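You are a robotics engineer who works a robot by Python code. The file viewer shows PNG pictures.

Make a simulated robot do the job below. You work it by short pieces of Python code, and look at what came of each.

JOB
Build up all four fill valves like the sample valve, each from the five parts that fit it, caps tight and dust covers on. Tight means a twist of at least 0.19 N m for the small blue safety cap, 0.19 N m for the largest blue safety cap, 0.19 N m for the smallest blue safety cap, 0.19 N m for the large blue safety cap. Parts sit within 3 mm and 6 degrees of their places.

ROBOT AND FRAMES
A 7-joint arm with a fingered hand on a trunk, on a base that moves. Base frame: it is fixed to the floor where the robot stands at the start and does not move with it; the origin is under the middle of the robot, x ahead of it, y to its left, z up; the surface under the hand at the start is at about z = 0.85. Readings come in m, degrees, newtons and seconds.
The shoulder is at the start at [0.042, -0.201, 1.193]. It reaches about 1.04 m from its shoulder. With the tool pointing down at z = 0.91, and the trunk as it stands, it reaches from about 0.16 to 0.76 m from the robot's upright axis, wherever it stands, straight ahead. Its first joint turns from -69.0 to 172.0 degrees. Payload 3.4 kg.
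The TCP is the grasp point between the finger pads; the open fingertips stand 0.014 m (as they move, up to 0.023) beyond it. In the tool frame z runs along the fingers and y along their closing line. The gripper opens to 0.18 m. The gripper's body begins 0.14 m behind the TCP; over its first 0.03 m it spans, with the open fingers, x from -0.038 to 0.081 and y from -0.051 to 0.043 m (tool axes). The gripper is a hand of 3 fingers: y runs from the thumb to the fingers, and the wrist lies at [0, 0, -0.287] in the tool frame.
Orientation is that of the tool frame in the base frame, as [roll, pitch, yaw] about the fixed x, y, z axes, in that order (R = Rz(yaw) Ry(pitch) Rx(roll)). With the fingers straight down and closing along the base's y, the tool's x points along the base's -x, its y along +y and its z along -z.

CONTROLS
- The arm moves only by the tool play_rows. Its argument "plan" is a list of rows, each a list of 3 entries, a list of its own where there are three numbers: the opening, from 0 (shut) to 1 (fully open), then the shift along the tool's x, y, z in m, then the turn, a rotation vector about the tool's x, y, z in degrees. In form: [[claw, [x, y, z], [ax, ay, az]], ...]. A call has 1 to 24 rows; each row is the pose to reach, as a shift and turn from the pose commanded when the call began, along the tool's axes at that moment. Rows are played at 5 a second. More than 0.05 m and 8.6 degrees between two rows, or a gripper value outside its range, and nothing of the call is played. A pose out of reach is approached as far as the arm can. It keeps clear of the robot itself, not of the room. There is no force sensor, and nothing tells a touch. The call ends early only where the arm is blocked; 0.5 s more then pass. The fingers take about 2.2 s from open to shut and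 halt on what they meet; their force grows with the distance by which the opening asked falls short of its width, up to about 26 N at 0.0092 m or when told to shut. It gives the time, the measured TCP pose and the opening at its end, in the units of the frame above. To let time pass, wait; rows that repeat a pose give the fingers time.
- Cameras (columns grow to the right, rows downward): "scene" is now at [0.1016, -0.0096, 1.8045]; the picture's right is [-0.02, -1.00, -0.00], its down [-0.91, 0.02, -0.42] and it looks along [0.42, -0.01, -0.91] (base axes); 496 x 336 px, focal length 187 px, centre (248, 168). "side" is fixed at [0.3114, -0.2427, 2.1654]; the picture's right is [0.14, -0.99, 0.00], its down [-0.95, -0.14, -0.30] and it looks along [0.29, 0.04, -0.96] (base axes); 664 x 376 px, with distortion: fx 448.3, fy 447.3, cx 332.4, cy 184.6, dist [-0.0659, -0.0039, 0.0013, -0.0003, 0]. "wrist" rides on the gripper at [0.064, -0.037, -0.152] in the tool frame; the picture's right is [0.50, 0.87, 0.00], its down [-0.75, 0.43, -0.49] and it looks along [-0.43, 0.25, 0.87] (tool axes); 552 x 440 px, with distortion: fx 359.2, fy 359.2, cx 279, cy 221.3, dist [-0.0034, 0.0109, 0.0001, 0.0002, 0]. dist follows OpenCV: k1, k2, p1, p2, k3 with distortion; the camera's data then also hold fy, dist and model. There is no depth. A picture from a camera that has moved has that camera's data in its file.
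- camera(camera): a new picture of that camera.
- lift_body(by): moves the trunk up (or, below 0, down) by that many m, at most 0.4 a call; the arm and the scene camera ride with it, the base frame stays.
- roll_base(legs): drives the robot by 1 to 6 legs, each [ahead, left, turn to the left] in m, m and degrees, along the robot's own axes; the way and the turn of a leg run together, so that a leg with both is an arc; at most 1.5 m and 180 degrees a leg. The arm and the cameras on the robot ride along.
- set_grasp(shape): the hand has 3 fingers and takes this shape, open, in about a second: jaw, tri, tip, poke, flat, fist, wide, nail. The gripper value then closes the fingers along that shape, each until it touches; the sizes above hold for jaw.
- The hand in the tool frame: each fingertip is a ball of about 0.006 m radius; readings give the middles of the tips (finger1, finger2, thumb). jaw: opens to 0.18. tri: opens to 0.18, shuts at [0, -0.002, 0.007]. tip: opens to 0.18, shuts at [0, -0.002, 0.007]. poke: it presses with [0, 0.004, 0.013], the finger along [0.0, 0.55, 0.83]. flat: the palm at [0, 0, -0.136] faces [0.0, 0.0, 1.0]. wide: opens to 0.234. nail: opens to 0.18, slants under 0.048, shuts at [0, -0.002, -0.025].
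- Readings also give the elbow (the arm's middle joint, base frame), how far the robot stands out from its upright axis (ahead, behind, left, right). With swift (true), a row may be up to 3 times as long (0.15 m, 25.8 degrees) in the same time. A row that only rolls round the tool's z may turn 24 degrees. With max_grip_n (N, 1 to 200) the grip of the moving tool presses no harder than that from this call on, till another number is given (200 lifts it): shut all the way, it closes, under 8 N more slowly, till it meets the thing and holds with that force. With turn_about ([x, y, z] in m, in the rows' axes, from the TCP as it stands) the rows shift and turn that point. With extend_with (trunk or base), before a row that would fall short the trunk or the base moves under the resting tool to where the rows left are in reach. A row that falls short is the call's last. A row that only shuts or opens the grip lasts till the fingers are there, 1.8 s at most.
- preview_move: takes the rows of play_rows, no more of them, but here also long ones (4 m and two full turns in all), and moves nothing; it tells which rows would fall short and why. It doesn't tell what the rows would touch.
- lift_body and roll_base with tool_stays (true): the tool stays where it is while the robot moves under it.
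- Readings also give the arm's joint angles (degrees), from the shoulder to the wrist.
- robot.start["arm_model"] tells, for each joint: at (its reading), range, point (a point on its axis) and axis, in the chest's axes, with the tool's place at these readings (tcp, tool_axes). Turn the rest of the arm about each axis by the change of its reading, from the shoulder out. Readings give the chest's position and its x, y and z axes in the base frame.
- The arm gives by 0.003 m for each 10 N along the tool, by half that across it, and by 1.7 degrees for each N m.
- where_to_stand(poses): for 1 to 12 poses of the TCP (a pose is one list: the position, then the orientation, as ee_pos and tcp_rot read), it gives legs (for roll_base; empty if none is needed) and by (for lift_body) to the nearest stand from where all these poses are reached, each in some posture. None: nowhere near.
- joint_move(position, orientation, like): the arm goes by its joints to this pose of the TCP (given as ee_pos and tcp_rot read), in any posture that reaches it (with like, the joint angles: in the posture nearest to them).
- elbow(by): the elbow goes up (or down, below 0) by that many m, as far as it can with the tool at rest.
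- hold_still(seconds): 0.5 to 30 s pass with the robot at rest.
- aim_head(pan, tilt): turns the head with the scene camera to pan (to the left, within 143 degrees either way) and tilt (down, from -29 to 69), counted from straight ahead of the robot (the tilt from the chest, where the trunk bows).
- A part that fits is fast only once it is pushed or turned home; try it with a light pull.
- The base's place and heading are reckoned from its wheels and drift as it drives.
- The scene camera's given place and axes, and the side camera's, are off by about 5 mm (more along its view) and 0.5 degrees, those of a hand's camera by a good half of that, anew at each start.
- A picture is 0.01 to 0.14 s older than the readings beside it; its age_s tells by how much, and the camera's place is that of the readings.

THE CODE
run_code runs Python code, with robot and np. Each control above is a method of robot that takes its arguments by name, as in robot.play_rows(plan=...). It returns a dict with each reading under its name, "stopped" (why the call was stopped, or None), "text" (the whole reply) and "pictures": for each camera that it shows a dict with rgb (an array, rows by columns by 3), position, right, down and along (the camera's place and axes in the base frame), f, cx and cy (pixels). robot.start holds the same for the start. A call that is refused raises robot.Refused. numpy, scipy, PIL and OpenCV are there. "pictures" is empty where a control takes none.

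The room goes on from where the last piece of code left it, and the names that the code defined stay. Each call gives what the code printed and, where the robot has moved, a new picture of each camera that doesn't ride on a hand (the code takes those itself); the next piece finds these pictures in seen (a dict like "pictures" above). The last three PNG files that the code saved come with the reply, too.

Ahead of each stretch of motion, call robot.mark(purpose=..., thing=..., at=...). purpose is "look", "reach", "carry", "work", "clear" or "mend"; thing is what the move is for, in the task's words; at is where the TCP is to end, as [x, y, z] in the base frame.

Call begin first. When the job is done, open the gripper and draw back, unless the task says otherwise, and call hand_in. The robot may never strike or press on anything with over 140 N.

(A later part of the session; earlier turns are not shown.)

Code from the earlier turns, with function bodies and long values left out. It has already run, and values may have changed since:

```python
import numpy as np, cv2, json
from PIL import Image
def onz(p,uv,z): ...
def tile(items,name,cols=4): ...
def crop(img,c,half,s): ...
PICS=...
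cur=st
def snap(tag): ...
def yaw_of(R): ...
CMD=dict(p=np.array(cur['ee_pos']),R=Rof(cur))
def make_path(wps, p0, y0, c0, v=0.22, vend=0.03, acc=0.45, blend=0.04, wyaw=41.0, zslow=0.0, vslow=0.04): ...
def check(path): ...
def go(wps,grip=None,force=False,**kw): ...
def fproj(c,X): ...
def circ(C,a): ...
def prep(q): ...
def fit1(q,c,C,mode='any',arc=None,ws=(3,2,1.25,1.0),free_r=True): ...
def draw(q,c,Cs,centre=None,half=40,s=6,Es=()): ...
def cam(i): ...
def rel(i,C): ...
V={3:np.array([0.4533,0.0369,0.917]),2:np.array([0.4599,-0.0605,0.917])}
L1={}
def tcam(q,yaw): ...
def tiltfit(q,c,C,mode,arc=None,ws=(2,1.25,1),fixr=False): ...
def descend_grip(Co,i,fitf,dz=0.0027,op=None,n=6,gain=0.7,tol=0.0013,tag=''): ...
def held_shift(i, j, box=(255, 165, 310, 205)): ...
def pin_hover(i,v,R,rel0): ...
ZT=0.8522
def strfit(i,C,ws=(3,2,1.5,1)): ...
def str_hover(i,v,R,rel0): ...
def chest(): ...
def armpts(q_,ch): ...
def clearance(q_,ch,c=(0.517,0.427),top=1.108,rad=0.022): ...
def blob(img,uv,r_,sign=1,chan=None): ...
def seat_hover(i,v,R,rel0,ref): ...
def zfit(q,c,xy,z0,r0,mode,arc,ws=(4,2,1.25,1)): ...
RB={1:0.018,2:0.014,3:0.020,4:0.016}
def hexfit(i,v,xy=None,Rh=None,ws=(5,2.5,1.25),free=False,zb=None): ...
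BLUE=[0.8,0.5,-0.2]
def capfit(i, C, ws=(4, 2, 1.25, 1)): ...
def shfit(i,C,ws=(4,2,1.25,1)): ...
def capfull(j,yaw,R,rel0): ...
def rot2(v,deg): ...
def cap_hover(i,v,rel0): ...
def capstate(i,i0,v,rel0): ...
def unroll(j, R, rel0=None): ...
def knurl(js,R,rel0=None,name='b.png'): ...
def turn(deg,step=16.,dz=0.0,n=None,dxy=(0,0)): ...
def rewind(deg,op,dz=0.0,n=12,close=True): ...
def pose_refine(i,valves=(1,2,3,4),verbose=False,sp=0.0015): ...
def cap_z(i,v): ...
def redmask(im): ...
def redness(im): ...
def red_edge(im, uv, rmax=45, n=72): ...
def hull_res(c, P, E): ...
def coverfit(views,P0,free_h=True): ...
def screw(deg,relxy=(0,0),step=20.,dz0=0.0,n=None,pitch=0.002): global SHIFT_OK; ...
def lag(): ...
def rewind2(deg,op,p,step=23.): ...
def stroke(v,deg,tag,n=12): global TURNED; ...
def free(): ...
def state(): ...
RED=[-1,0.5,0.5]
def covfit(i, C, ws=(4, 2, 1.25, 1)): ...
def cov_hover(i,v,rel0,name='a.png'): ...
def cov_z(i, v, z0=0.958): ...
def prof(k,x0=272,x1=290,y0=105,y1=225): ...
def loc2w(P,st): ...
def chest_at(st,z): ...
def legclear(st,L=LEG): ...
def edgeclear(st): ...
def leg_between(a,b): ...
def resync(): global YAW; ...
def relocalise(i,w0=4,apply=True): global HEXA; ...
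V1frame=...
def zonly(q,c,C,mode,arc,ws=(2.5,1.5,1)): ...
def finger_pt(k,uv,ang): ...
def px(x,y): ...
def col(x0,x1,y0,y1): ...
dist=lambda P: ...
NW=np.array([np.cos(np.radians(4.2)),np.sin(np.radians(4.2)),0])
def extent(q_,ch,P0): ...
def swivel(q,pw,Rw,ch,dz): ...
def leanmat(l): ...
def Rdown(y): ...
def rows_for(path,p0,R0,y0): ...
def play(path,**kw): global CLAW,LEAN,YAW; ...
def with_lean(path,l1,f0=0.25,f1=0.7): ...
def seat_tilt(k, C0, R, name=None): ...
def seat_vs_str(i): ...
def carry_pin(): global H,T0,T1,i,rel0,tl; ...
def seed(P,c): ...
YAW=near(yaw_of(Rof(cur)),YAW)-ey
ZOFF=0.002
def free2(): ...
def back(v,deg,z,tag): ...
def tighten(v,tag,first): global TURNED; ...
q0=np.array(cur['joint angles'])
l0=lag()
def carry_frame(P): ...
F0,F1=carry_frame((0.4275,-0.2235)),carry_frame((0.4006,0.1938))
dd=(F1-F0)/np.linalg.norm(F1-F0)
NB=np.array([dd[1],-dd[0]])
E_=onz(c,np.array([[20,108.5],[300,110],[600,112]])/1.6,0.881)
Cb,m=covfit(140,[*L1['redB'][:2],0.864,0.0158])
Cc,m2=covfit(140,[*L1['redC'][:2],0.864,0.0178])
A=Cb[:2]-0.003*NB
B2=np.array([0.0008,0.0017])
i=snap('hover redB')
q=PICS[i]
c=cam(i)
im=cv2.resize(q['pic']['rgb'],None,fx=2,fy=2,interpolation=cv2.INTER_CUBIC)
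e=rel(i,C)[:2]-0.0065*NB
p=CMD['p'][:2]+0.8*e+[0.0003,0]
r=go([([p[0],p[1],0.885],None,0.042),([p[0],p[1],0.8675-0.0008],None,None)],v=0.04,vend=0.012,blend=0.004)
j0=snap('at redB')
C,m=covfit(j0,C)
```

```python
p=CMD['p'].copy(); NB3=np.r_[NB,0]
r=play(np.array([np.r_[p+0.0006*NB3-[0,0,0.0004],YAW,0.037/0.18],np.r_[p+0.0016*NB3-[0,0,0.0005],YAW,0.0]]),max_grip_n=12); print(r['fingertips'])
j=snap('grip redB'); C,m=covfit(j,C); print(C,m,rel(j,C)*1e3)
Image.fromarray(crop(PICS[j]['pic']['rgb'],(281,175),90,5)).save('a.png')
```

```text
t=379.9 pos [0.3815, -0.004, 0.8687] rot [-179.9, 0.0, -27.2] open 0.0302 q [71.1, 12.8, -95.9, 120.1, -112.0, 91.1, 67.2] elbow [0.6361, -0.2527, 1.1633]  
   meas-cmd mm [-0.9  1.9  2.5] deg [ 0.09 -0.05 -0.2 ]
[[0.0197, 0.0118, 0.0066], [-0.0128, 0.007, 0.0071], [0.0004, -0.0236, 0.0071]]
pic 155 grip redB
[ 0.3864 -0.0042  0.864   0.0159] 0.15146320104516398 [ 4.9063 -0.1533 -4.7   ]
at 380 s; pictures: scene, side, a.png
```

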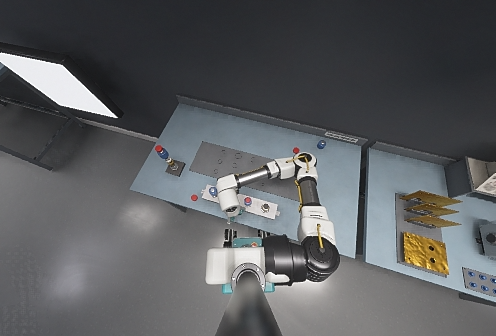

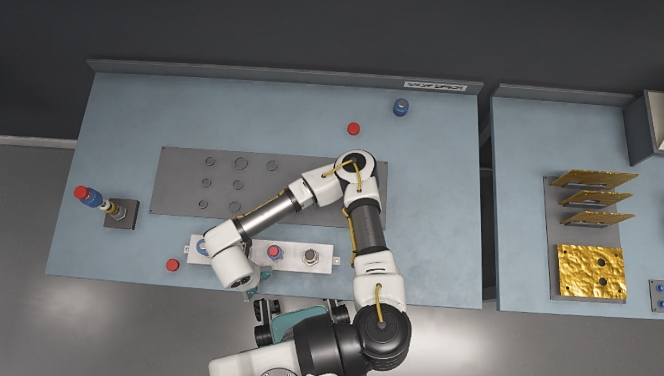

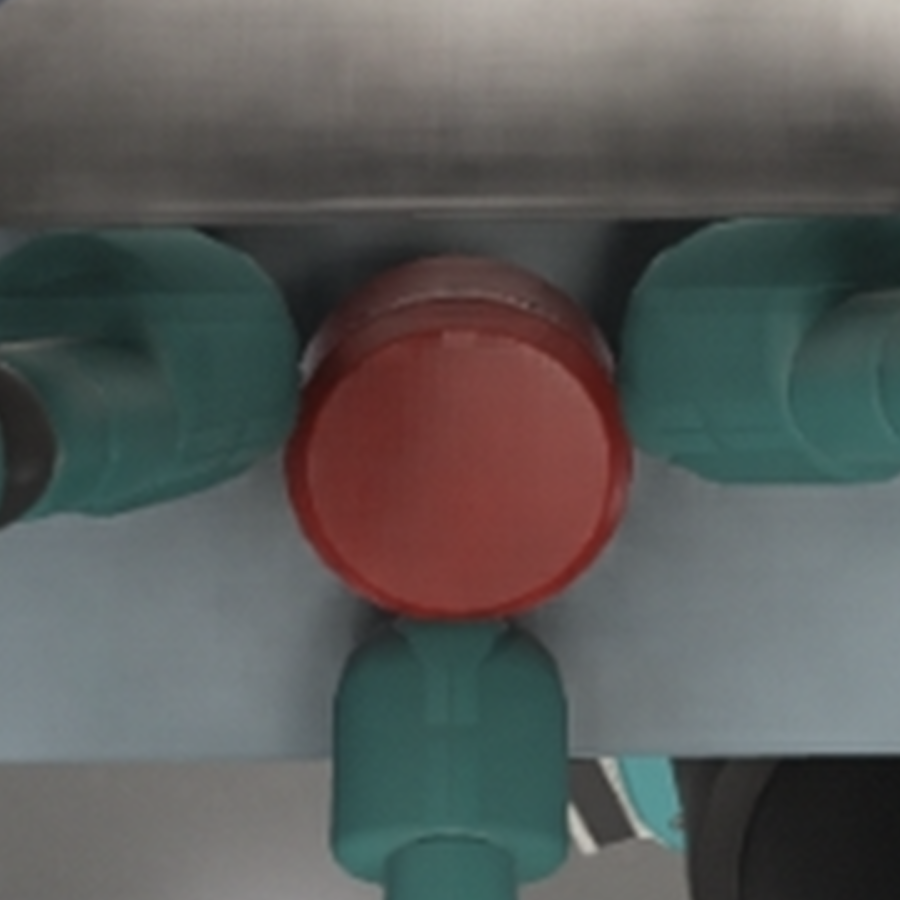

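```python
v=4; rel0=rel(j,C); yv=352; relv=np.r_[rot2(rel0[:2],yv-YAW)[:2],rel0[2]]; T=V[v][:2]-relv[:2]-[0.0006,0.0024]; p=CMD['p'].copy()
robot.mark(purpose='carry',thing='small red dust cover',at=[float(V[v][0]),float(V[v][1]),0.961])
r=go([([p[0]-0.004,p[1],0.885],None,None),([p[0]-0.004,p[1],1.0],None,None),([T[0]-0.004,T[1]-0.008,1.008],yv,None),([T[0],T[1],0.979],yv,None)],blend=[0.01,0.035,0.02],zslow=0.01,vslow=0.03,vend=0.015)
i=snap('hover v4 cover'); print(held_shift(j,i,(252,150,310,205)),r['fingertips'])
xy,T_,F_,S_=cov_hover(i,v,relv); print((xy-T_[:2])*1e3,(S_[:2]-T_[:2])*1e3)
```

```text
t=382.6 pos [0.4451, 0.1379, 0.9805] rot [-179.8, 0.2, -8.3] open 0.0302 q [82.0, 0.6, -84.8, 95.3, -98.4, 95.7, 34.1] elbow [0.6267, -0.1666, 1.2387]  
   meas-cmd mm [1.8 2.7 1.5] deg [ 0.23  0.17 -0.3 ]
pic 156 hover v4 cover
(array([0.5 , 2.25]), 0.8) [[0.0184, 0.0115, 0.0078], [-0.0121, 0.0071, 0.0055], [-0.0011, -0.0215, 0.0064]]
cover top [ 3.5  0.7 -4.7 16. ] 0.14 foot [  3.5   0.7 -16.5  15.7] 9
cover [0.4486 0.1386 0.9758 0.016 ] cap foot [0.4492 0.1387 0.9071 0.0215] 0.38 19 hex [0.4493 0.1389] 0.1 15 V [0.4486 0.1391]
[0.642  0.2372] [0.5846 0.0662]
at 383 s; pictures: scene, side, a.png
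```

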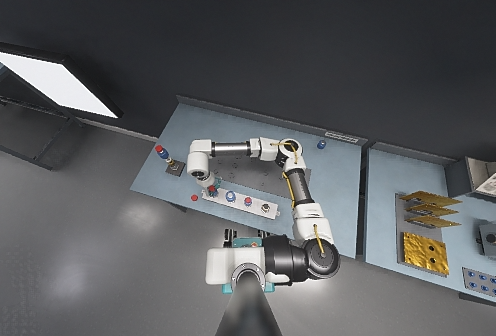

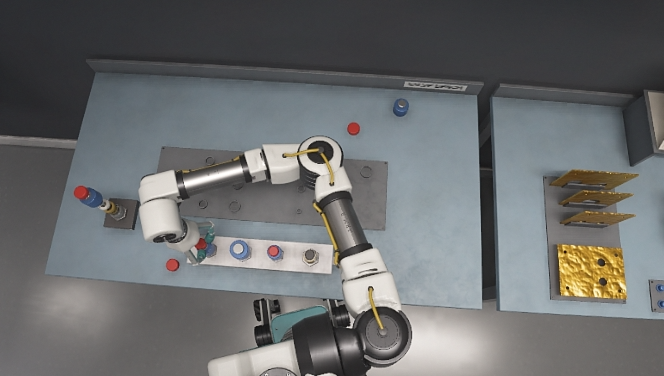

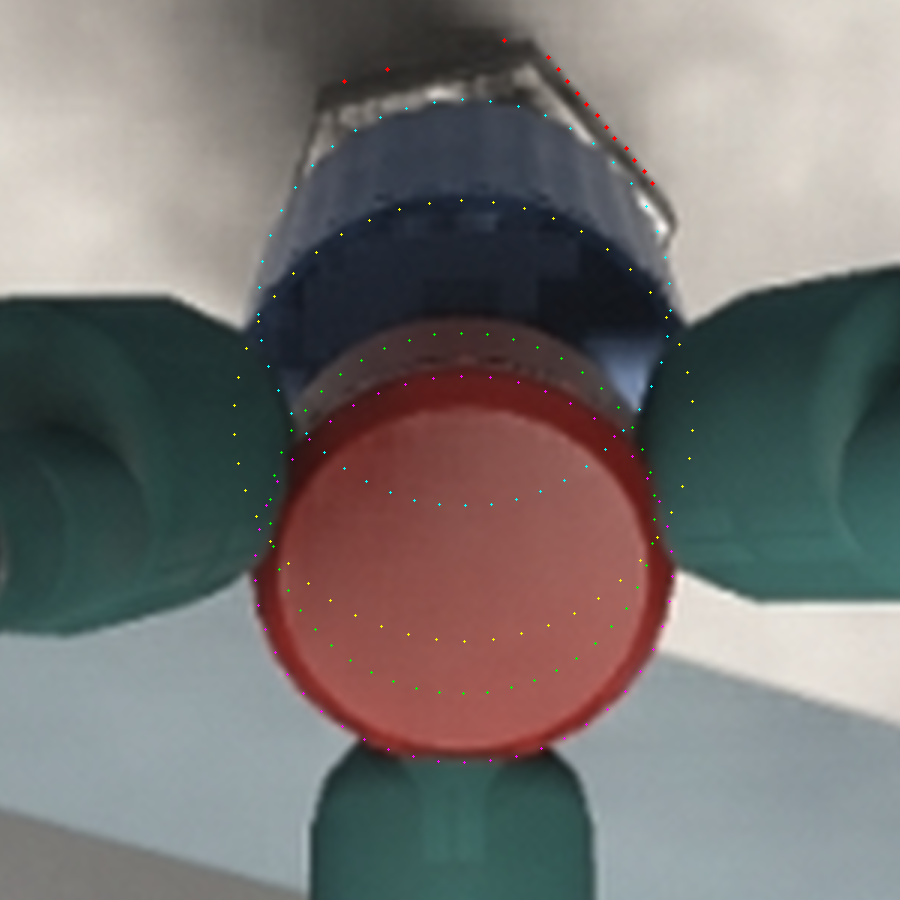

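```python
def cover_on(i,v,d,relz,tag,thing):
    ih=i; p=CMD['p'][:2]+d; zb=(np.array(cur['ee_pos'])[2]-CMD['p'][2])*0.5+0.0005; zs=0.9587-relz-zb
    r=go([([p[0],p[1],CMD['p'][2]-0.005],None,None),([p[0],p[1],zs+0.0005],None,None)],v=0.025,vend=0.012,blend=0.002)
    i=snap('on '+tag); s,cf=held_shift(ih,i,(252,165,310,215)); print(s,cf,r['fingertips']); z=cov_z(i,v,0.96); ks=[i]
    if z<0.9635 and np.linalg.norm(s)<3.5:
        robot.mark(purpose='work',thing=thing,at=[float(V[v][0]),float(V[v][1]),float(zs)])
        r=go([([p[0],p[1],zs-0.0105],None,None)],grip=18,v=0.016,vend=0.01)
        i=snap('press '+tag); print(held_shift(ih,i,(252,165,310,215)),r['fingertips']); z=cov_z(i,v); ks.append(i)
    tile([crop(PICS[k]['pic']['rgb'],(281,160),70,5) for k in ks],'a.png',2); return i,z
i,z=cover_on(i,4,np.array([0.0005,0.0001]),relv[2],'v4 cover','small red dust cover')
```

```text
t=383.7 pos [0.4443, 0.1363, 0.967] rot [-179.7, 0.3, -8.3] open 0.0298 q [80.9, 0.7, -85.9, 95.0, -99.5, 94.6, 33.7] elbow [0.6248, -0.1681, 1.2303]  
   meas-cmd mm [0.5 1.  4.3] deg [ 0.34  0.25 -0.3 ]
pic 157 on v4 cover
[-0.25  0.5 ] 0.93 [[0.0183, 0.0106, 0.0058], [-0.0122, 0.0055, 0.0068], [-0.0011, -0.0215, 0.0064]]
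  cover edge z 0.9652 side -0.1 mm, foot z 0.9503, TCP 0.9670
at 384 s; pictures: scene, side, a.png
```

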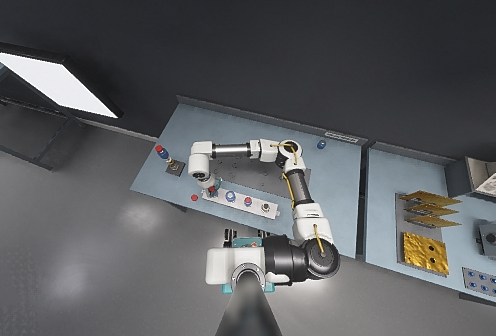

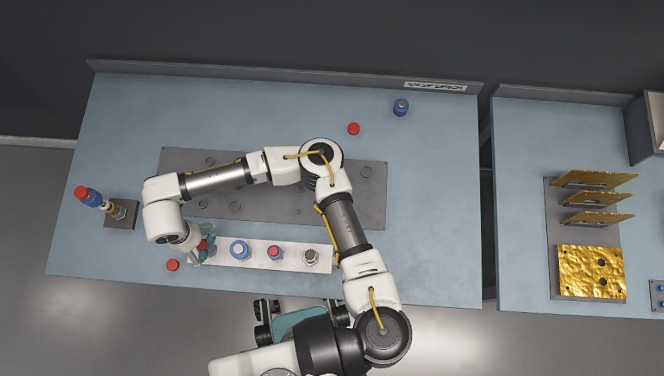

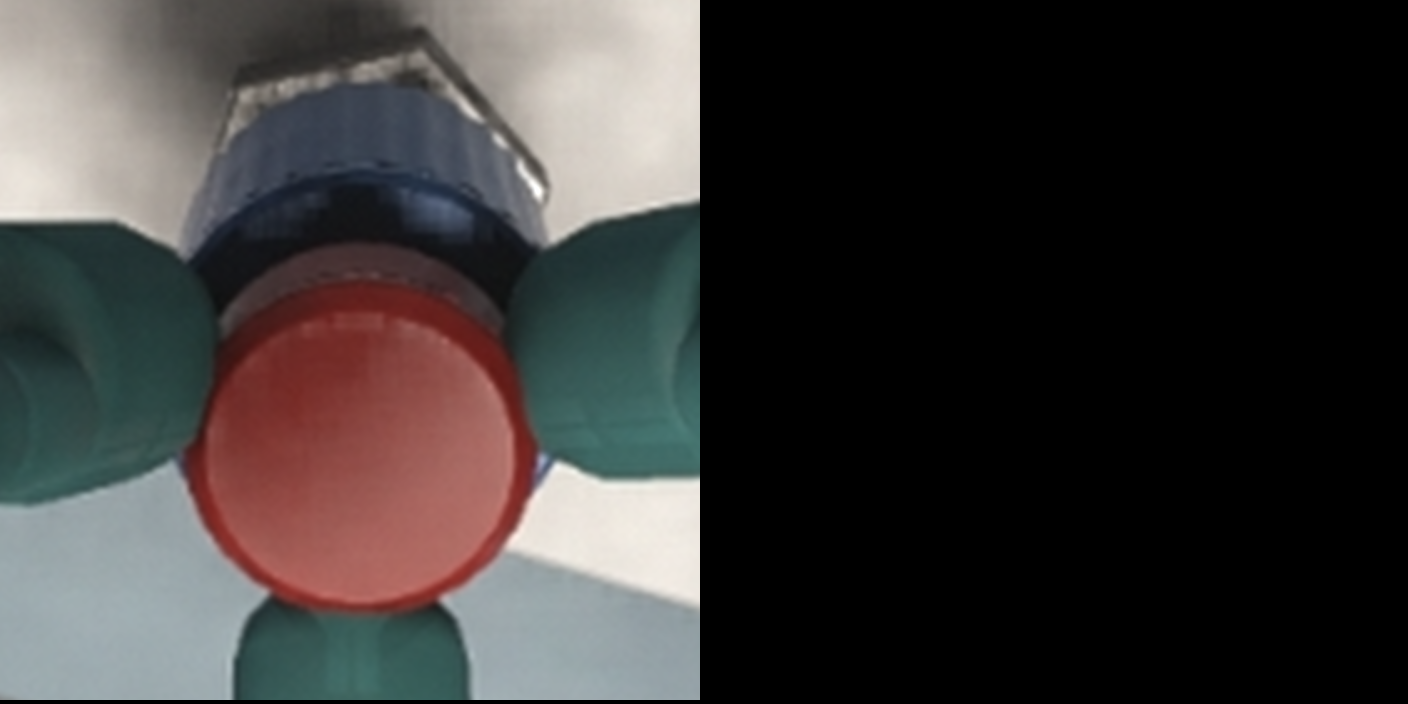

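```python
def cov_pose(k,v,z0,xy0):
    q=PICS[k]; c=cam(k); R=RB[v]; la=np.radians(yaw_of(q['R'])-150); L=np.array([np.cos(la),np.sin(la)]); Sd=np.array([-L[1],L[0]])
    T_,E,m1=fit1(q,c,[*xy0,z0,R-0.0002],RED,arc=(180,100),ws=(3,1.5,1))
    Fl,tl,m=tiltfit(q,c,[T_[0],T_[1],z0+0.002,R-0.0021],'out-',ws=(2,1.25,1))
    F_,E2,m2=fit1(q,c,[T_[0],T_[1],z0-0.013,R-0.0002],'any',arc=(0,40),ws=(2,1.25,1),free_r=False)
    print(k,'top',T_,round(m1,2),'flat',Fl,tl.round(1),round(m,2),'foot-top along look, side',np.round([(F_-T_)[:2]@L*1e3,(F_-T_)[:2]@Sd*1e3],2),round(m2,2),'hex',hexfit(k,v,ws=(2.5,1.5,1.25))[0] if q['p'][2]>0.93 else '')
    return draw(q,c,[T_,Fl,F_],half=55,s=5)
ims=[cov_pose(155,4,0.864,[0.3864,-0.0042]),cov_pose(156,4,0.9758,[0.4486,0.1386]),cov_pose(157,4,0.9628,[0.448,0.137])]
tile(ims,'a.png',3)
q=PICS[157]; S_,E,m3=fit1(q,cam(157),[*V[4][:2],0.9071,RB[4]+0.0055],'any',arc=(0,55),ws=(3,1.5,1),free_r=False); print('cap foot',S_,m3)
S_,E,m3=fit1(q,cam(157),[*S_[:2],0.9445,RB[4]+0.0052],'out+',arc=(0,50),ws=(2,1.5,1),free_r=False); print('cap shoulder',S_,m3)
```

```text
155 top [ 0.3864 -0.0042  0.864   0.0159] 0.15 flat [ 0.3866 -0.0041  0.866   0.0137] [ 0.1 -0.9] 0.21 foot-top along look, side [-0.22  0.16] 0.21 hex 
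156 top [0.4485 0.1387 0.9758 0.016 ] 0.14 flat [0.4489 0.1388 0.9778 0.014 ] [0.  0.5] 0.11 foot-top along look, side [-0.93 -0.09] 0.1 hex [0.4493 0.1389]
157 top [0.4476 0.137  0.9628 0.016 ] 0.18 flat [0.4483 0.1374 0.9648 0.014 ] [-2.3  2.5] 0.16 foot-top along look, side [-0.86  0.06] 0.16 hex [0.4487 0.1374]
cap foot [0.4498 0.1381 0.9071 0.0215] 0.18148402388520113
cap shoulder [0.4487 0.1372 0.9445 0.0212] 0.139820265078137
at 384 s; pictures: a.png
```

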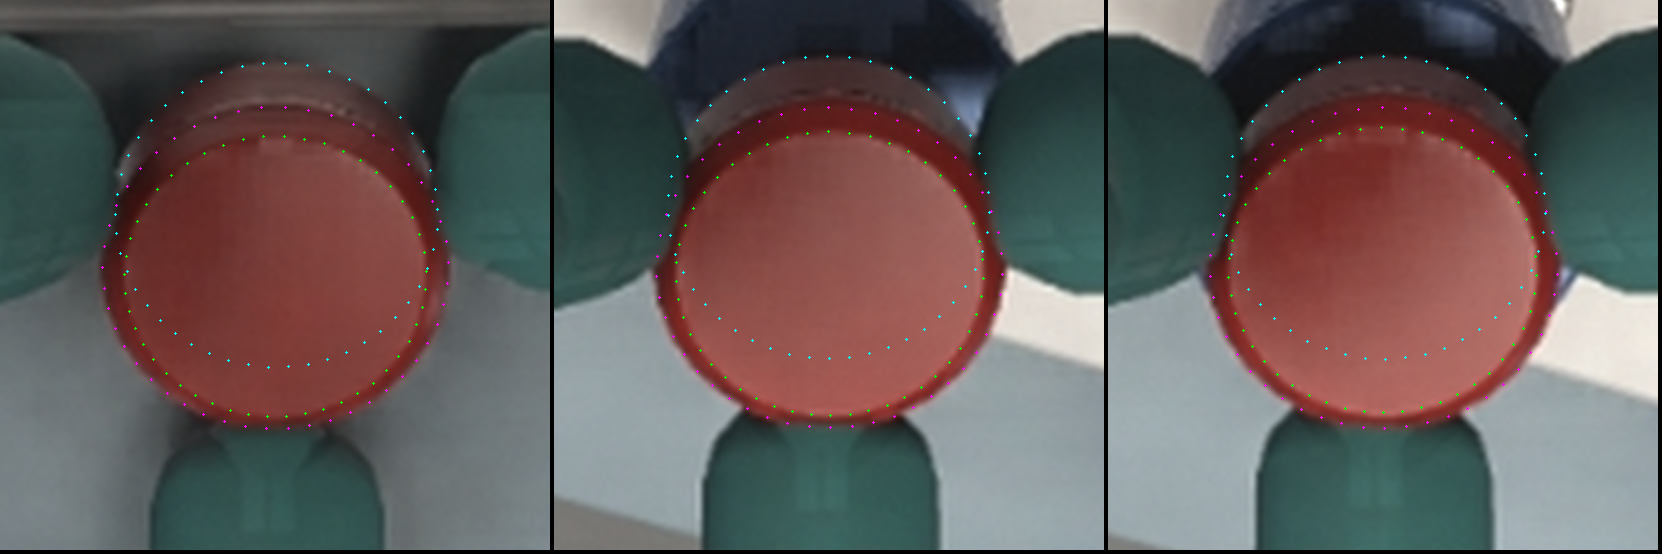

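```python
ia=i
robot.mark(purpose='work',thing='small red dust cover',at=[float(V[4][0]),float(V[4][1]),0.961])
r=go([([CMD['p'][0]+0.0003,CMD['p'][1]+0.0002,0.9505],None,None)],grip=18,v=0.016,vend=0.01)
i=snap('press v4 cover'); print(held_shift(ia,i,(252,165,310,215)),r['fingertips']); z=cov_z(i,4)
tile([crop(PICS[k]['pic']['rgb'],(281,160),70,5) for k in (ia,i)],'a.png',2)
```

```text
t=384.7 pos [0.4433, 0.1362, 0.9584] rot [-179.7, 0.3, -8.4] open 0.0309 q [80.3, 0.8, -86.5, 94.8, -100.2, 93.9, 33.5] elbow [0.6263, -0.1716, 1.2299]  
   meas-cmd mm [-0.8  0.7  7.9] deg [ 0.34  0.25 -0.4 ]
pic 158 press v4 cover
(array([1.25, 2.  ]), 0.89) [[0.0167, 0.0123, 0.006], [-0.0122, 0.0077, 0.0059], [-0.0001, -0.0188, 0.0052]]
  cover edge z 0.9593 side 0.1 mm, foot z 0.9458, TCP 0.9584
at 385 s; pictures: scene, side, a.png
```

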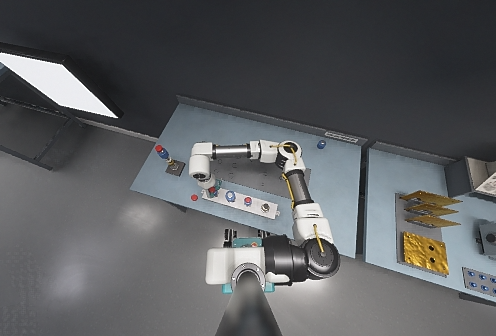

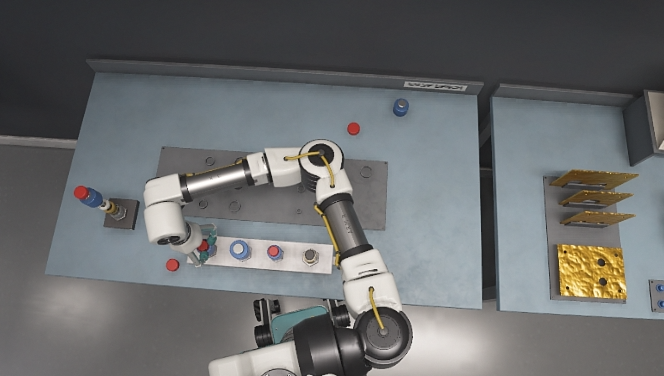

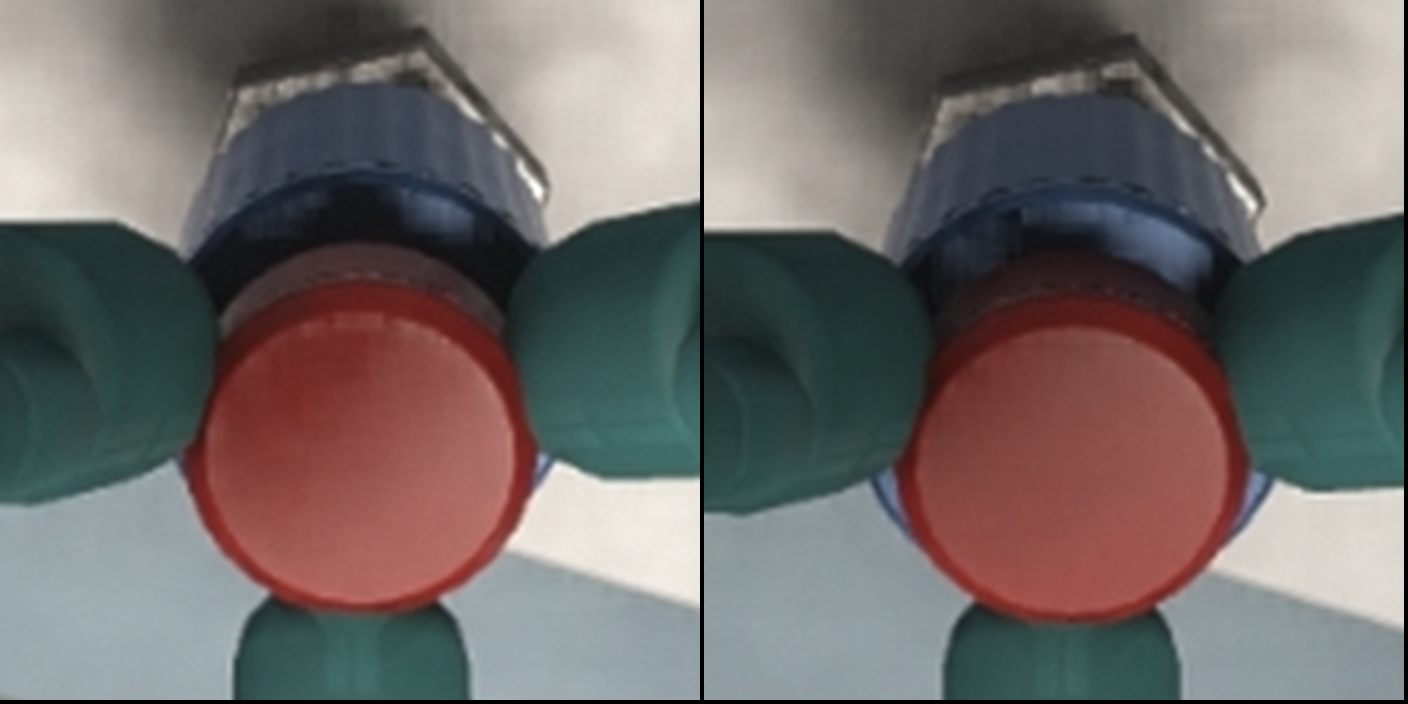

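```python
def pull_test(v,tag):
    z=np.array(cur['ee_pos'])[2]
    go([([CMD['p'][0],CMD['p'][1],z-0.001],None,None)],v=0.04,vend=0.02)
    ia=snap('eased '+tag); z0=cov_z(ia,v)
    r=go([([CMD['p'][0],CMD['p'][1],z+0.0042],None,None)],grip=2,v=0.012,vend=0.01)
    i=snap('pull '+tag); print(r['fingertips']); z1=cov_z(i,v)
    tile([crop(PICS[k]['pic']['rgb'],(281,160),70,5) for k in (ia,i)],'a.png',2); return z0,z1
print(pull_test(4,'v4 cover'))
```

```text
t=385.3 pos [0.4434, 0.1374, 0.9576] rot [-179.9, 0.5, -8.3] open 0.0309 q [80.4, 0.7, -86.4, 94.7, -100.0, 94.0, 33.5] elbow [0.6237, -0.1717, 1.225]  
   meas-cmd mm [-0.7  1.9  0.2] deg [ 0.17  0.48 -0.3 ]
pic 159 eased v4 cover
  cover edge z 0.9579 side 0.1 mm, foot z 0.9443, TCP 0.9576
t=386.4 pos [0.445, 0.1375, 0.9616] rot [-179.9, 0.5, -8.3] open 0.0284 q [80.6, 0.8, -86.2, 95.0, -99.8, 94.2, 33.7] elbow [0.6248, -0.1698, 1.2262]  
   meas-cmd mm [ 0.9  2.  -1. ] deg [ 0.17  0.48 -0.3 ]
pic 160 pull v4 cover
[[0.0186, 0.0117, 0.0069], [-0.0138, 0.0086, 0.0068], [-0.0004, -0.0212, 0.0074]]
  cover edge z 0.9589 side 0.0 mm, foot z 0.9454, TCP 0.9616
(np.float64(0.957909140032575), np.float64(0.958876992664543))
at 386 s; pictures: scene, side, a.png
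```

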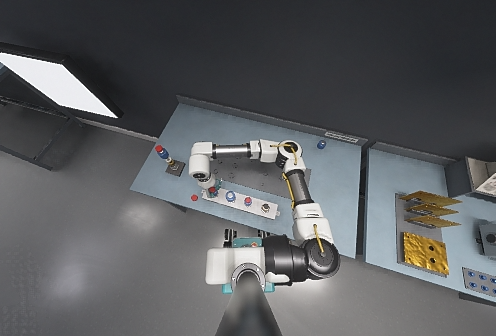

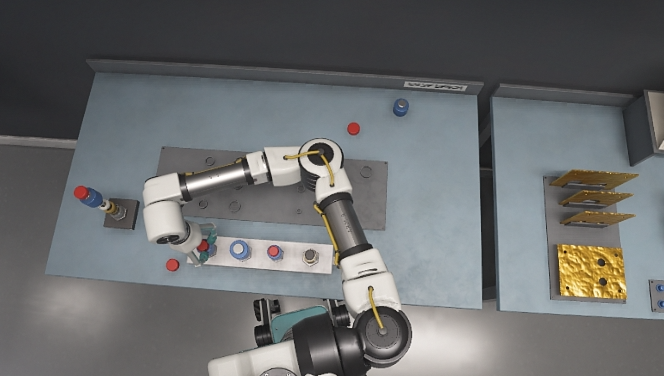

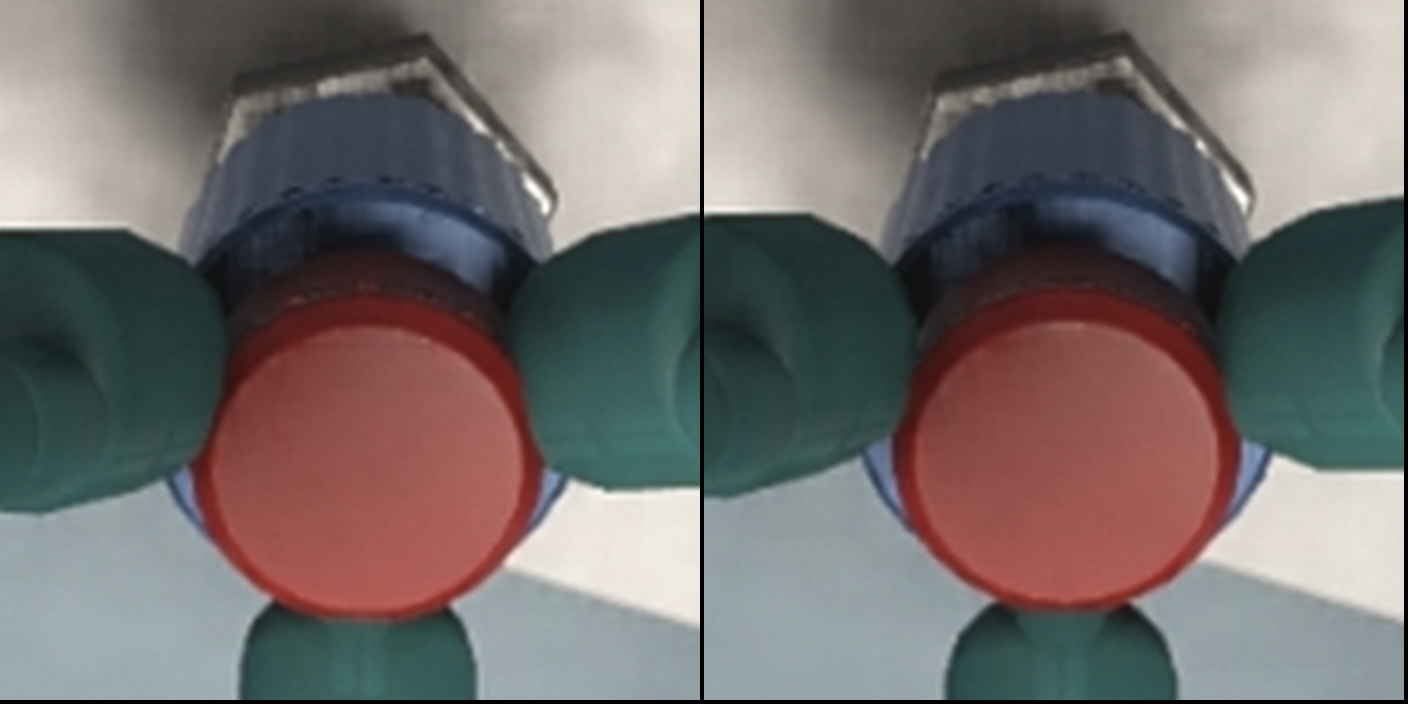

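```python
A=L1['capC']; p=CMD['p'].copy(); R=RB[1]
wps=[([p[0],p[1],1.005],YAW+6,None),([A[0]-0.03,A[1]+0.02,0.985],424,0.06),([A[0]-0.002,A[1]-0.001,0.917],428,None)]
kw=dict(blend=[0.022,0.04],zslow=0.012,vslow=0.03,vend=0.015)
path=make_path(wps,p,YAW,0.047/0.18,**kw); t=check(np.vstack([path,np.r_[A[0]+0.003,A[1],0.885,428,0.3]])); print(t)
if t.startswith('every'):
    robot.mark(purpose='clear',thing='small red dust cover',at=[float(p[0]),float(p[1]),1.0]); play(np.array([np.r_[p,YAW,0.047/0.18]]),max_grip_n=6)
    robot.mark(purpose='reach',thing='large blue safety cap',at=[float(A[0]),float(A[1]),0.886]); r=play(path)
    i=snap('hover capC'); C,m=shfit(i,[A[0],A[1],0.8896,R+0.0054],ws=(10,5,2,1.25,1)); print(C,m,rel(i,C)*1e3)
    print(extent(np.array(r['joint angles']),chest(),np.r_[C[:2],0.886]))
    Image.fromarray(draw(PICS[i],cam(i),[C,[C[0],C[1],ZT,R+0.0055]],half=70,s=5)).save('a.png'); Image.fromarray(cv2.resize(PICS[i]['pic']['rgb'],None,fx=2,fy=2)).save('b.png')
```

```text
every row is in reach
t=387.6 pos [0.4451, 0.1386, 0.9644] rot [-179.7, 0.3, -8.3] open 0.0452 q [80.8, 0.7, -86.1, 94.9, -99.7, 94.3, 33.7] elbow [0.6261, -0.1685, 1.2295]  
   meas-cmd mm [1.  3.1 1.8] deg [ 0.34  0.25 -0.3 ]
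t=393.3 pos [0.9875, -0.3661, 0.9172] rot [-179.5, 0.0, 67.5] open 0.0581 q [80.1, 46.1, -81.2, 36.1, -95.1, 84.5, -146.1] elbow [0.6433, -0.4667, 1.2459]  
   meas-cmd mm [ 1.2 -1.   0.2] deg [ 0.19  0.46 -0.5 ]
pic 161 hover capC
[ 0.9868 -0.3679  0.8896  0.0235] 0.10488549251106848 [ -0.6645  -1.7797 -27.6   ]
Traceback (most recent call last):
  File "code173", line 9, in <module>
    print(extent(np.array(r['joint angles']),chest(),np.r_[C[:2],0.886]))
          ~~~~~~^^^^^^^^^^^^^^^^^^^^^^^^^^^^^^^^^^^^^^^^^^^^^^^^^^^^^^^^
  File "code140", line 3, in extent
    segs,el,off=armpts(q_,ch); a,b,_=segs[0]; u=(b-a)/np.linalg.norm(b-a)
                ~~~~~~^^^^^^^
  File "code65", line 4, in armpts
    p,R,ps,axs=fk(q_,True); W=lambda x:ch[0]+ch[1]@x
               ~~^^^^^^^^^
  File "code7", line 11, in fk
    ps.append(R@AP[i]+t);axs.append(R@AX[i])
                                    ~^~~~~~
ValueError: matmul: Input operand 1 does not have enough dimensions (has 0, gufunc core with signature (n?,k),(k,m?)->(n?,m?) requires 1)
at 393 s; pictures: scene, side
```

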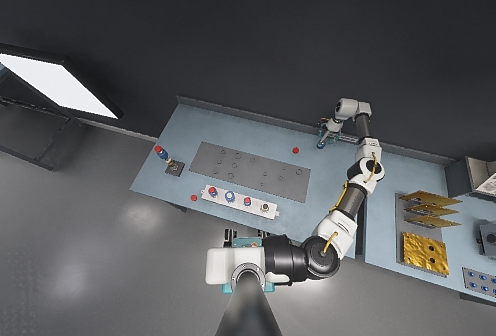

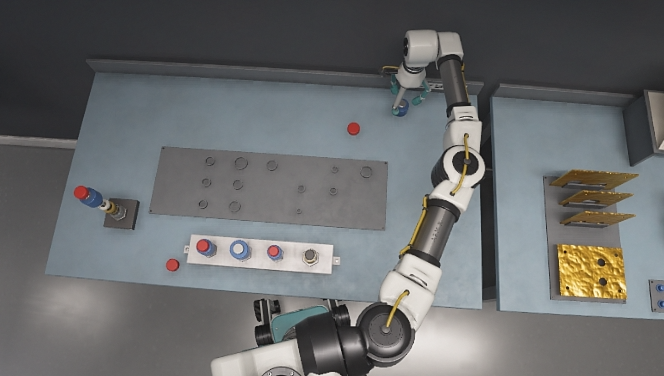

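```python
am=robot.start['arm_model']; print(am)
Image.fromarray(draw(PICS[i],cam(i),[C,[C[0],C[1],ZT,R+0.0055]],half=70,s=5)).save('a.png'); Image.fromarray(cv2.resize(PICS[i]['pic']['rgb'],None,fx=2,fy=2)).save('b.png')
```

```text
{'at': [98.47, 50.29, -67.06, 100.23, -82.25, 115.34, 142.19], 'range': [[-66.0, 170.0], [-23.0, 147.0], [-147.0, 147.0], [2.0, 144.0], [-164.0, 164.0], [-115.0, 115.0], [-172.0, 172.0]], 'point': [[0.0161, -0.1206, 0.0009], [0.016, -0.1955, 0.0013], [0.0889, -0.2843, 0.0128], [0.2796, -0.4725, 0.0553], [0.3623, -0.4119, 0.114], [0.4355, -0.1979, 0.2216], [0.4398, -0.1983, 0.1667]], 'axis': [[-0.0003, -1.0, 0.0046], [0.1504, -0.0046, -0.9886], [0.6313, -0.7691, 0.0996], [-0.435, -0.2449, 0.8665], [0.5196, 0.7176, 0.4637], [-0.7873, 0.613, -0.0664], [0.0775, -0.0083, -0.997]], 'slides': [False, False, False, False, False, False, False], 'tcp': [0.4578, -0.2003, -0.0648], 'tool_axes': [[-0.997, -0.0001, -0.0775], [0.0005, 1.0, -0.0083], [0.0775, -0.0083, -0.997]]}
at 393 s; pictures: a.png, b.png
```

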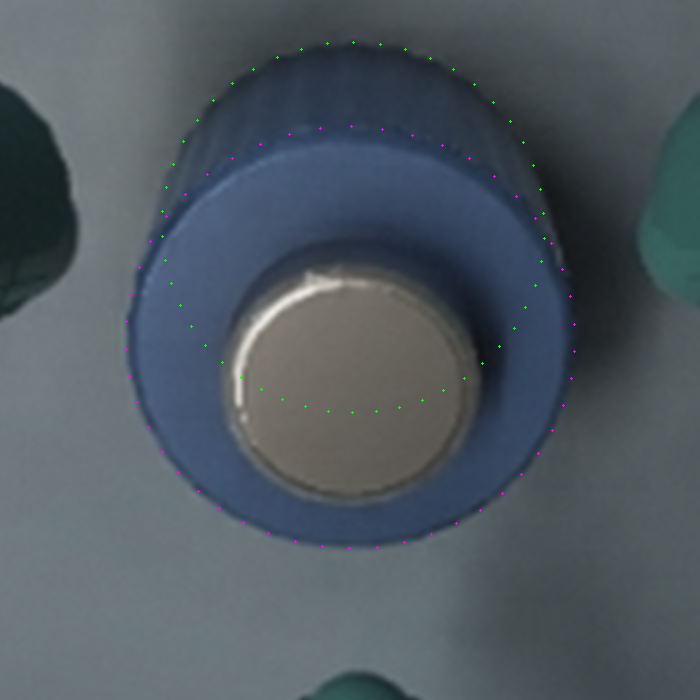

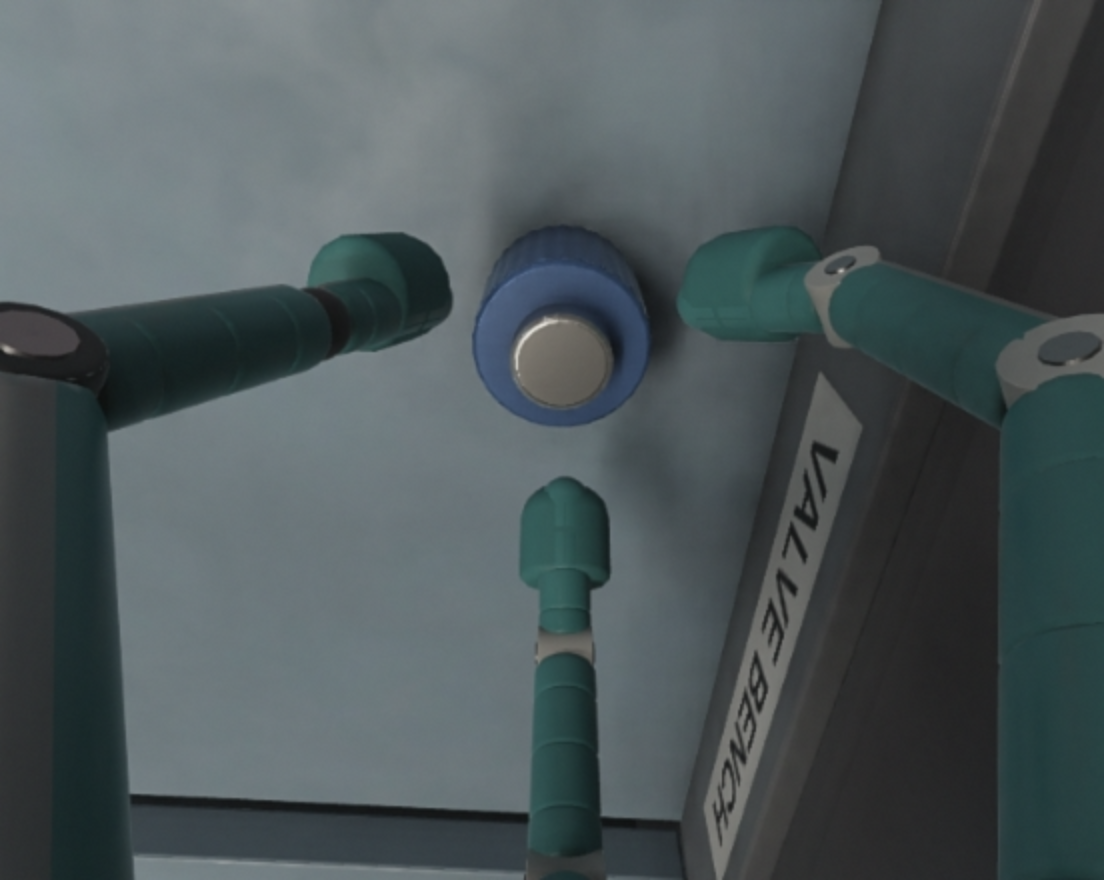

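```python
AX=np.array(am['axis']); AX=AX/np.linalg.norm(AX,axis=1,keepdims=True)
def back(v,deg,z,tag):
    rewind2(deg,2*RB[v]+0.023,[CAX[0],CAX[1],z-0.004-ZOFF])
    i=snap(tag+' rewound'); z2=cap_z(i,v); C,m=shfit(i,[*V[v][:2],z,RB[v]+0.0054]); e=rel(i,C); print(round(z2,4),C,round(m,2),e*1e3); return i,e
Bq=onz(cam(i),np.array([[882,0],[826,222],[682,820]])/2,ZT); dl=(Bq[:,:2]-C[:2])@NW[:2]; ex=extent(np.array(cur['joint angles']),chest(),np.r_[C[:2],0.886]); print('lip',dl,ex)
if dl.min()>0.068 and ex[0]<0.075:
    j,C,ok=descend_grip(C,i,shfit,dz=-0.0036,op=0.058,n=12,gain=0.75,tol=0.0025,tag='capC')
```

```text
lip [0.0759 0.0751 0.0737] (0.0516, 0.0475, array([ 0.645, -0.468,  1.247]))
t=394.6 pos [0.9853, -0.3667, 0.8861] rot [-179.5, 0.0, 67.5] open 0.0572 q [77.4, 45.4, -81.1, 34.6, -94.7, 81.8, -146.9] elbow [0.6414, -0.4632, 1.2314]  
   meas-cmd mm [-0.5 -0.3  0.5] deg [ 0.19  0.46 -0.5 ]
pic 162 at capC
[ 0.9866 -0.3668  0.8896  0.0233] 0.14 [ 1.3136 -0.0793  3.5   ]
t=396.2 pos [0.9853, -0.3668, 0.8857] rot [-179.6, -0.2, 67.6] open 0.0398 q [77.3, 45.4, -81.1, 34.7, -94.7, 81.7, -146.9] elbow [0.6414, -0.4632, 1.2314]  
   meas-cmd mm [-0.5 -0.4  0.1] deg [ 0.34  0.29 -0.4 ]
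[[0.0223, 0.0124, 0.0085], [-0.0233, 0.0137, 0.0065], [0.0004, -0.0247, 0.0068]]
pic 163 grip capC
[ 0.9867 -0.3674  0.8896  0.0234] 0.16 [ 1.4243 -0.6175  3.9   ]
at 396 s; pictures: scene, side, a.png
```

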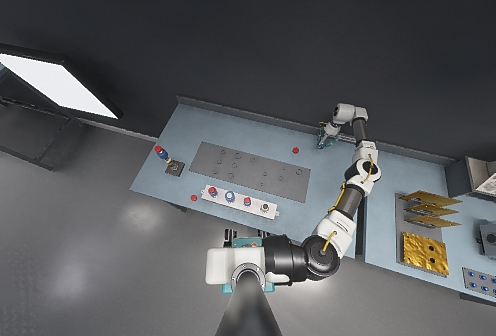

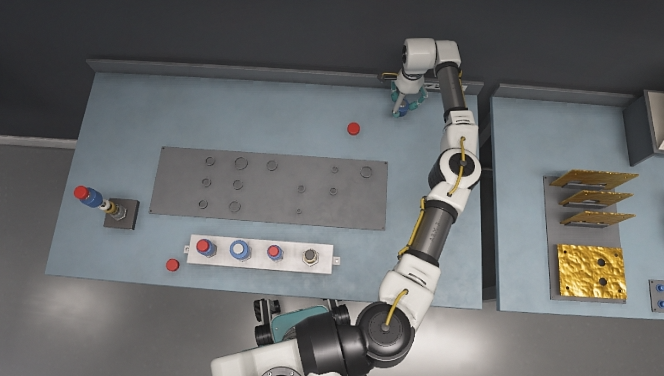

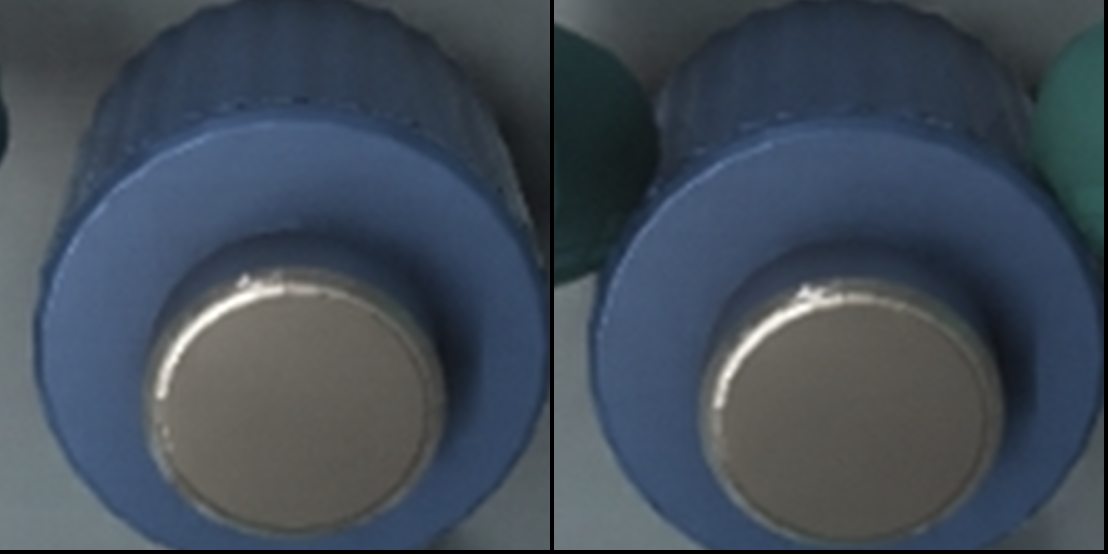

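```python
v=1; rel0=rel(j,C); yv=512; relv=np.r_[rot2(rel0[:2],yv-YAW)[:2],rel0[2]]; T=V[v][:2]-relv[:2]-[0.0003,0.0015]; p=CMD['p'].copy()
robot.mark(purpose='carry',thing='large blue safety cap',at=[float(V[v][0]),float(V[v][1]),0.945])
r=go([([p[0]-0.008,p[1],0.96],YAW+2,None),([T[0]+0.022,T[1]-0.009,1.012],yv-3,None),([T[0],T[1],0.980],yv,None)],blend=[0.035,0.022],zslow=0.012,vslow=0.03,vend=0.015)
i=snap('hover v1 cap'); xy,F_,S_,N_=cap_hover(i,v,relv); print((xy-F_[:2])*1e3,(xy-S_[:2])*1e3,(V[v][:2]-S_[:2])*1e3)
```

```text
t=401.2 pos [0.4666, -0.1549, 0.9803] rot [179.9, -0.3, 151.7] open 0.0401 q [81.1, 45.1, -84.6, 138.9, -95.7, 94.1, -126.6] elbow [0.6473, -0.4589, 1.2465]  
   meas-cmd mm [-1.9  1.7  0.3] deg [ 0.23  0.22 -0.3 ]
pic 164 hover v1 cap
164 shoulder [ 0.9  1.6  3.9 23.3] 0.16 foot [  0.4  -0.4 -33.5  23.5] 0.26 boss [ 1.4  1.9 14.8 12.1] 0.28
hex [ 0.4667 -0.155 ] 0.09 24
foot [ 0.4669 -0.1552  0.9468  0.0235] shoulder [ 0.4676 -0.1533  0.9842  0.0233] boss [ 0.4681 -0.153   0.9951  0.0121]
[-0.1827  0.2177] [-0.884  -1.6904] [ 1.9781 -0.4653]
at 401 s; pictures: scene, side, b.png
```

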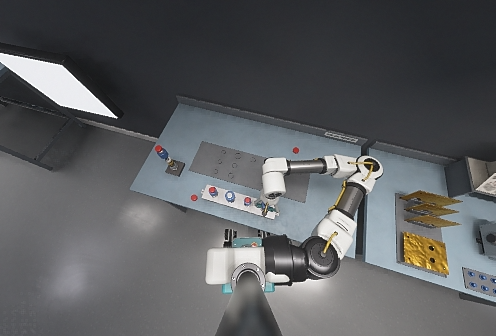

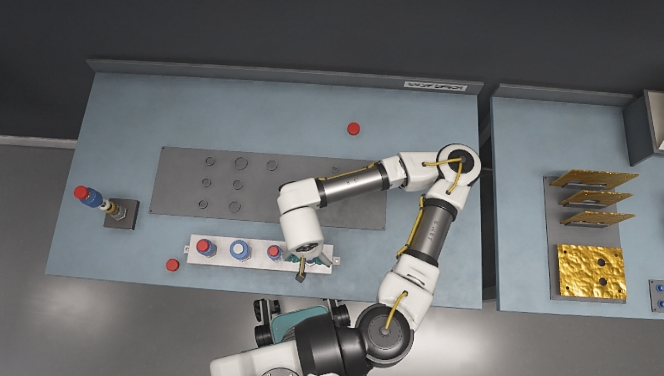

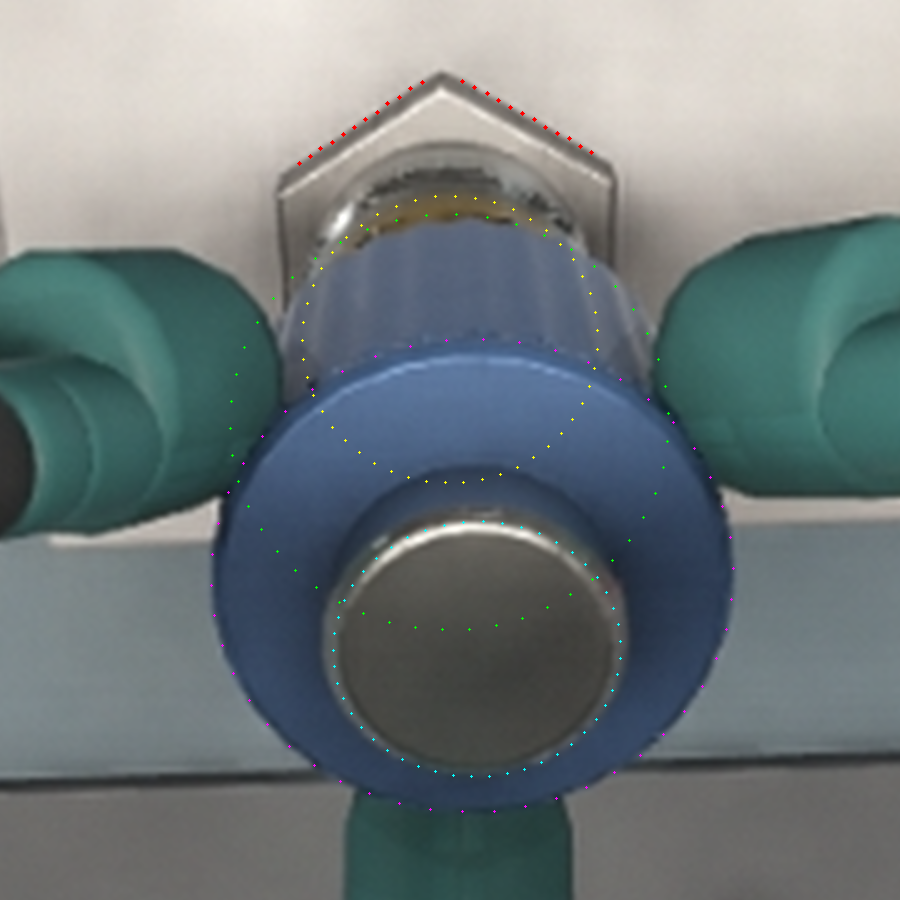

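```python
ims=[]
for k,yaw in ((162,428),(163,428),(164,512),(140,515)):
    q=PICS[k]; cc=tcam(q,yaw); Rk=RB[4] if k==140 else R; r0={162:[0.0013,0,0.0035],163:rel0,164:relv,140:[0.0003,0.0021,0.0044]}[k]
    S1,_,m1=fit1(q,cc,[*r0,Rk+0.0053],'any',arc=(180,105),ws=(2.5,1.5,1))
    F1_,E,m2=fit1(q,cc,[S1[0],S1[1],S1[2]-0.0374,Rk+0.0053],BLUE if k in(164,140) else 'any',arc=(0,68),ws=(1.5,1),free_r=False)
    N1,E3,m3=fit1(q,cc,[S1[0],S1[1],S1[2]+0.0103,Rk-0.0052],[-0.8,-0.2,0.7],arc=(180,100),ws=(2,1.25,1))
    print(k,'foot-shoulder',rot2((F1_-S1)[:2]*1e3,512-yaw).round(1),round(m2,2),len(E[0]),'boss-shoulder',rot2((N1-S1)[:2]*1e3,512-yaw).round(1),round(m3,2))
    ims.append(draw(q,cc,[S1,F1_,N1],centre=(284,160),half=62,s=5,Es=[E]))
tile(ims,'a.png',2)
```

```text
162 foot-shoulder [0.1 0.1] 0.21 26 boss-shoulder [-0.1 -0.1] 0.14
163 foot-shoulder [-0.2 -0.3] 0.29 20 boss-shoulder [-0.   0.1] 0.13
164 foot-shoulder [ 0.  -0.8] 0.39 11 boss-shoulder [-0.1  0.1] 0.12
140 foot-shoulder [-0.5 -0.6] 0.22 18 boss-shoulder [-0.1  0.1] 0.16
at 401 s; pictures: a.png
```

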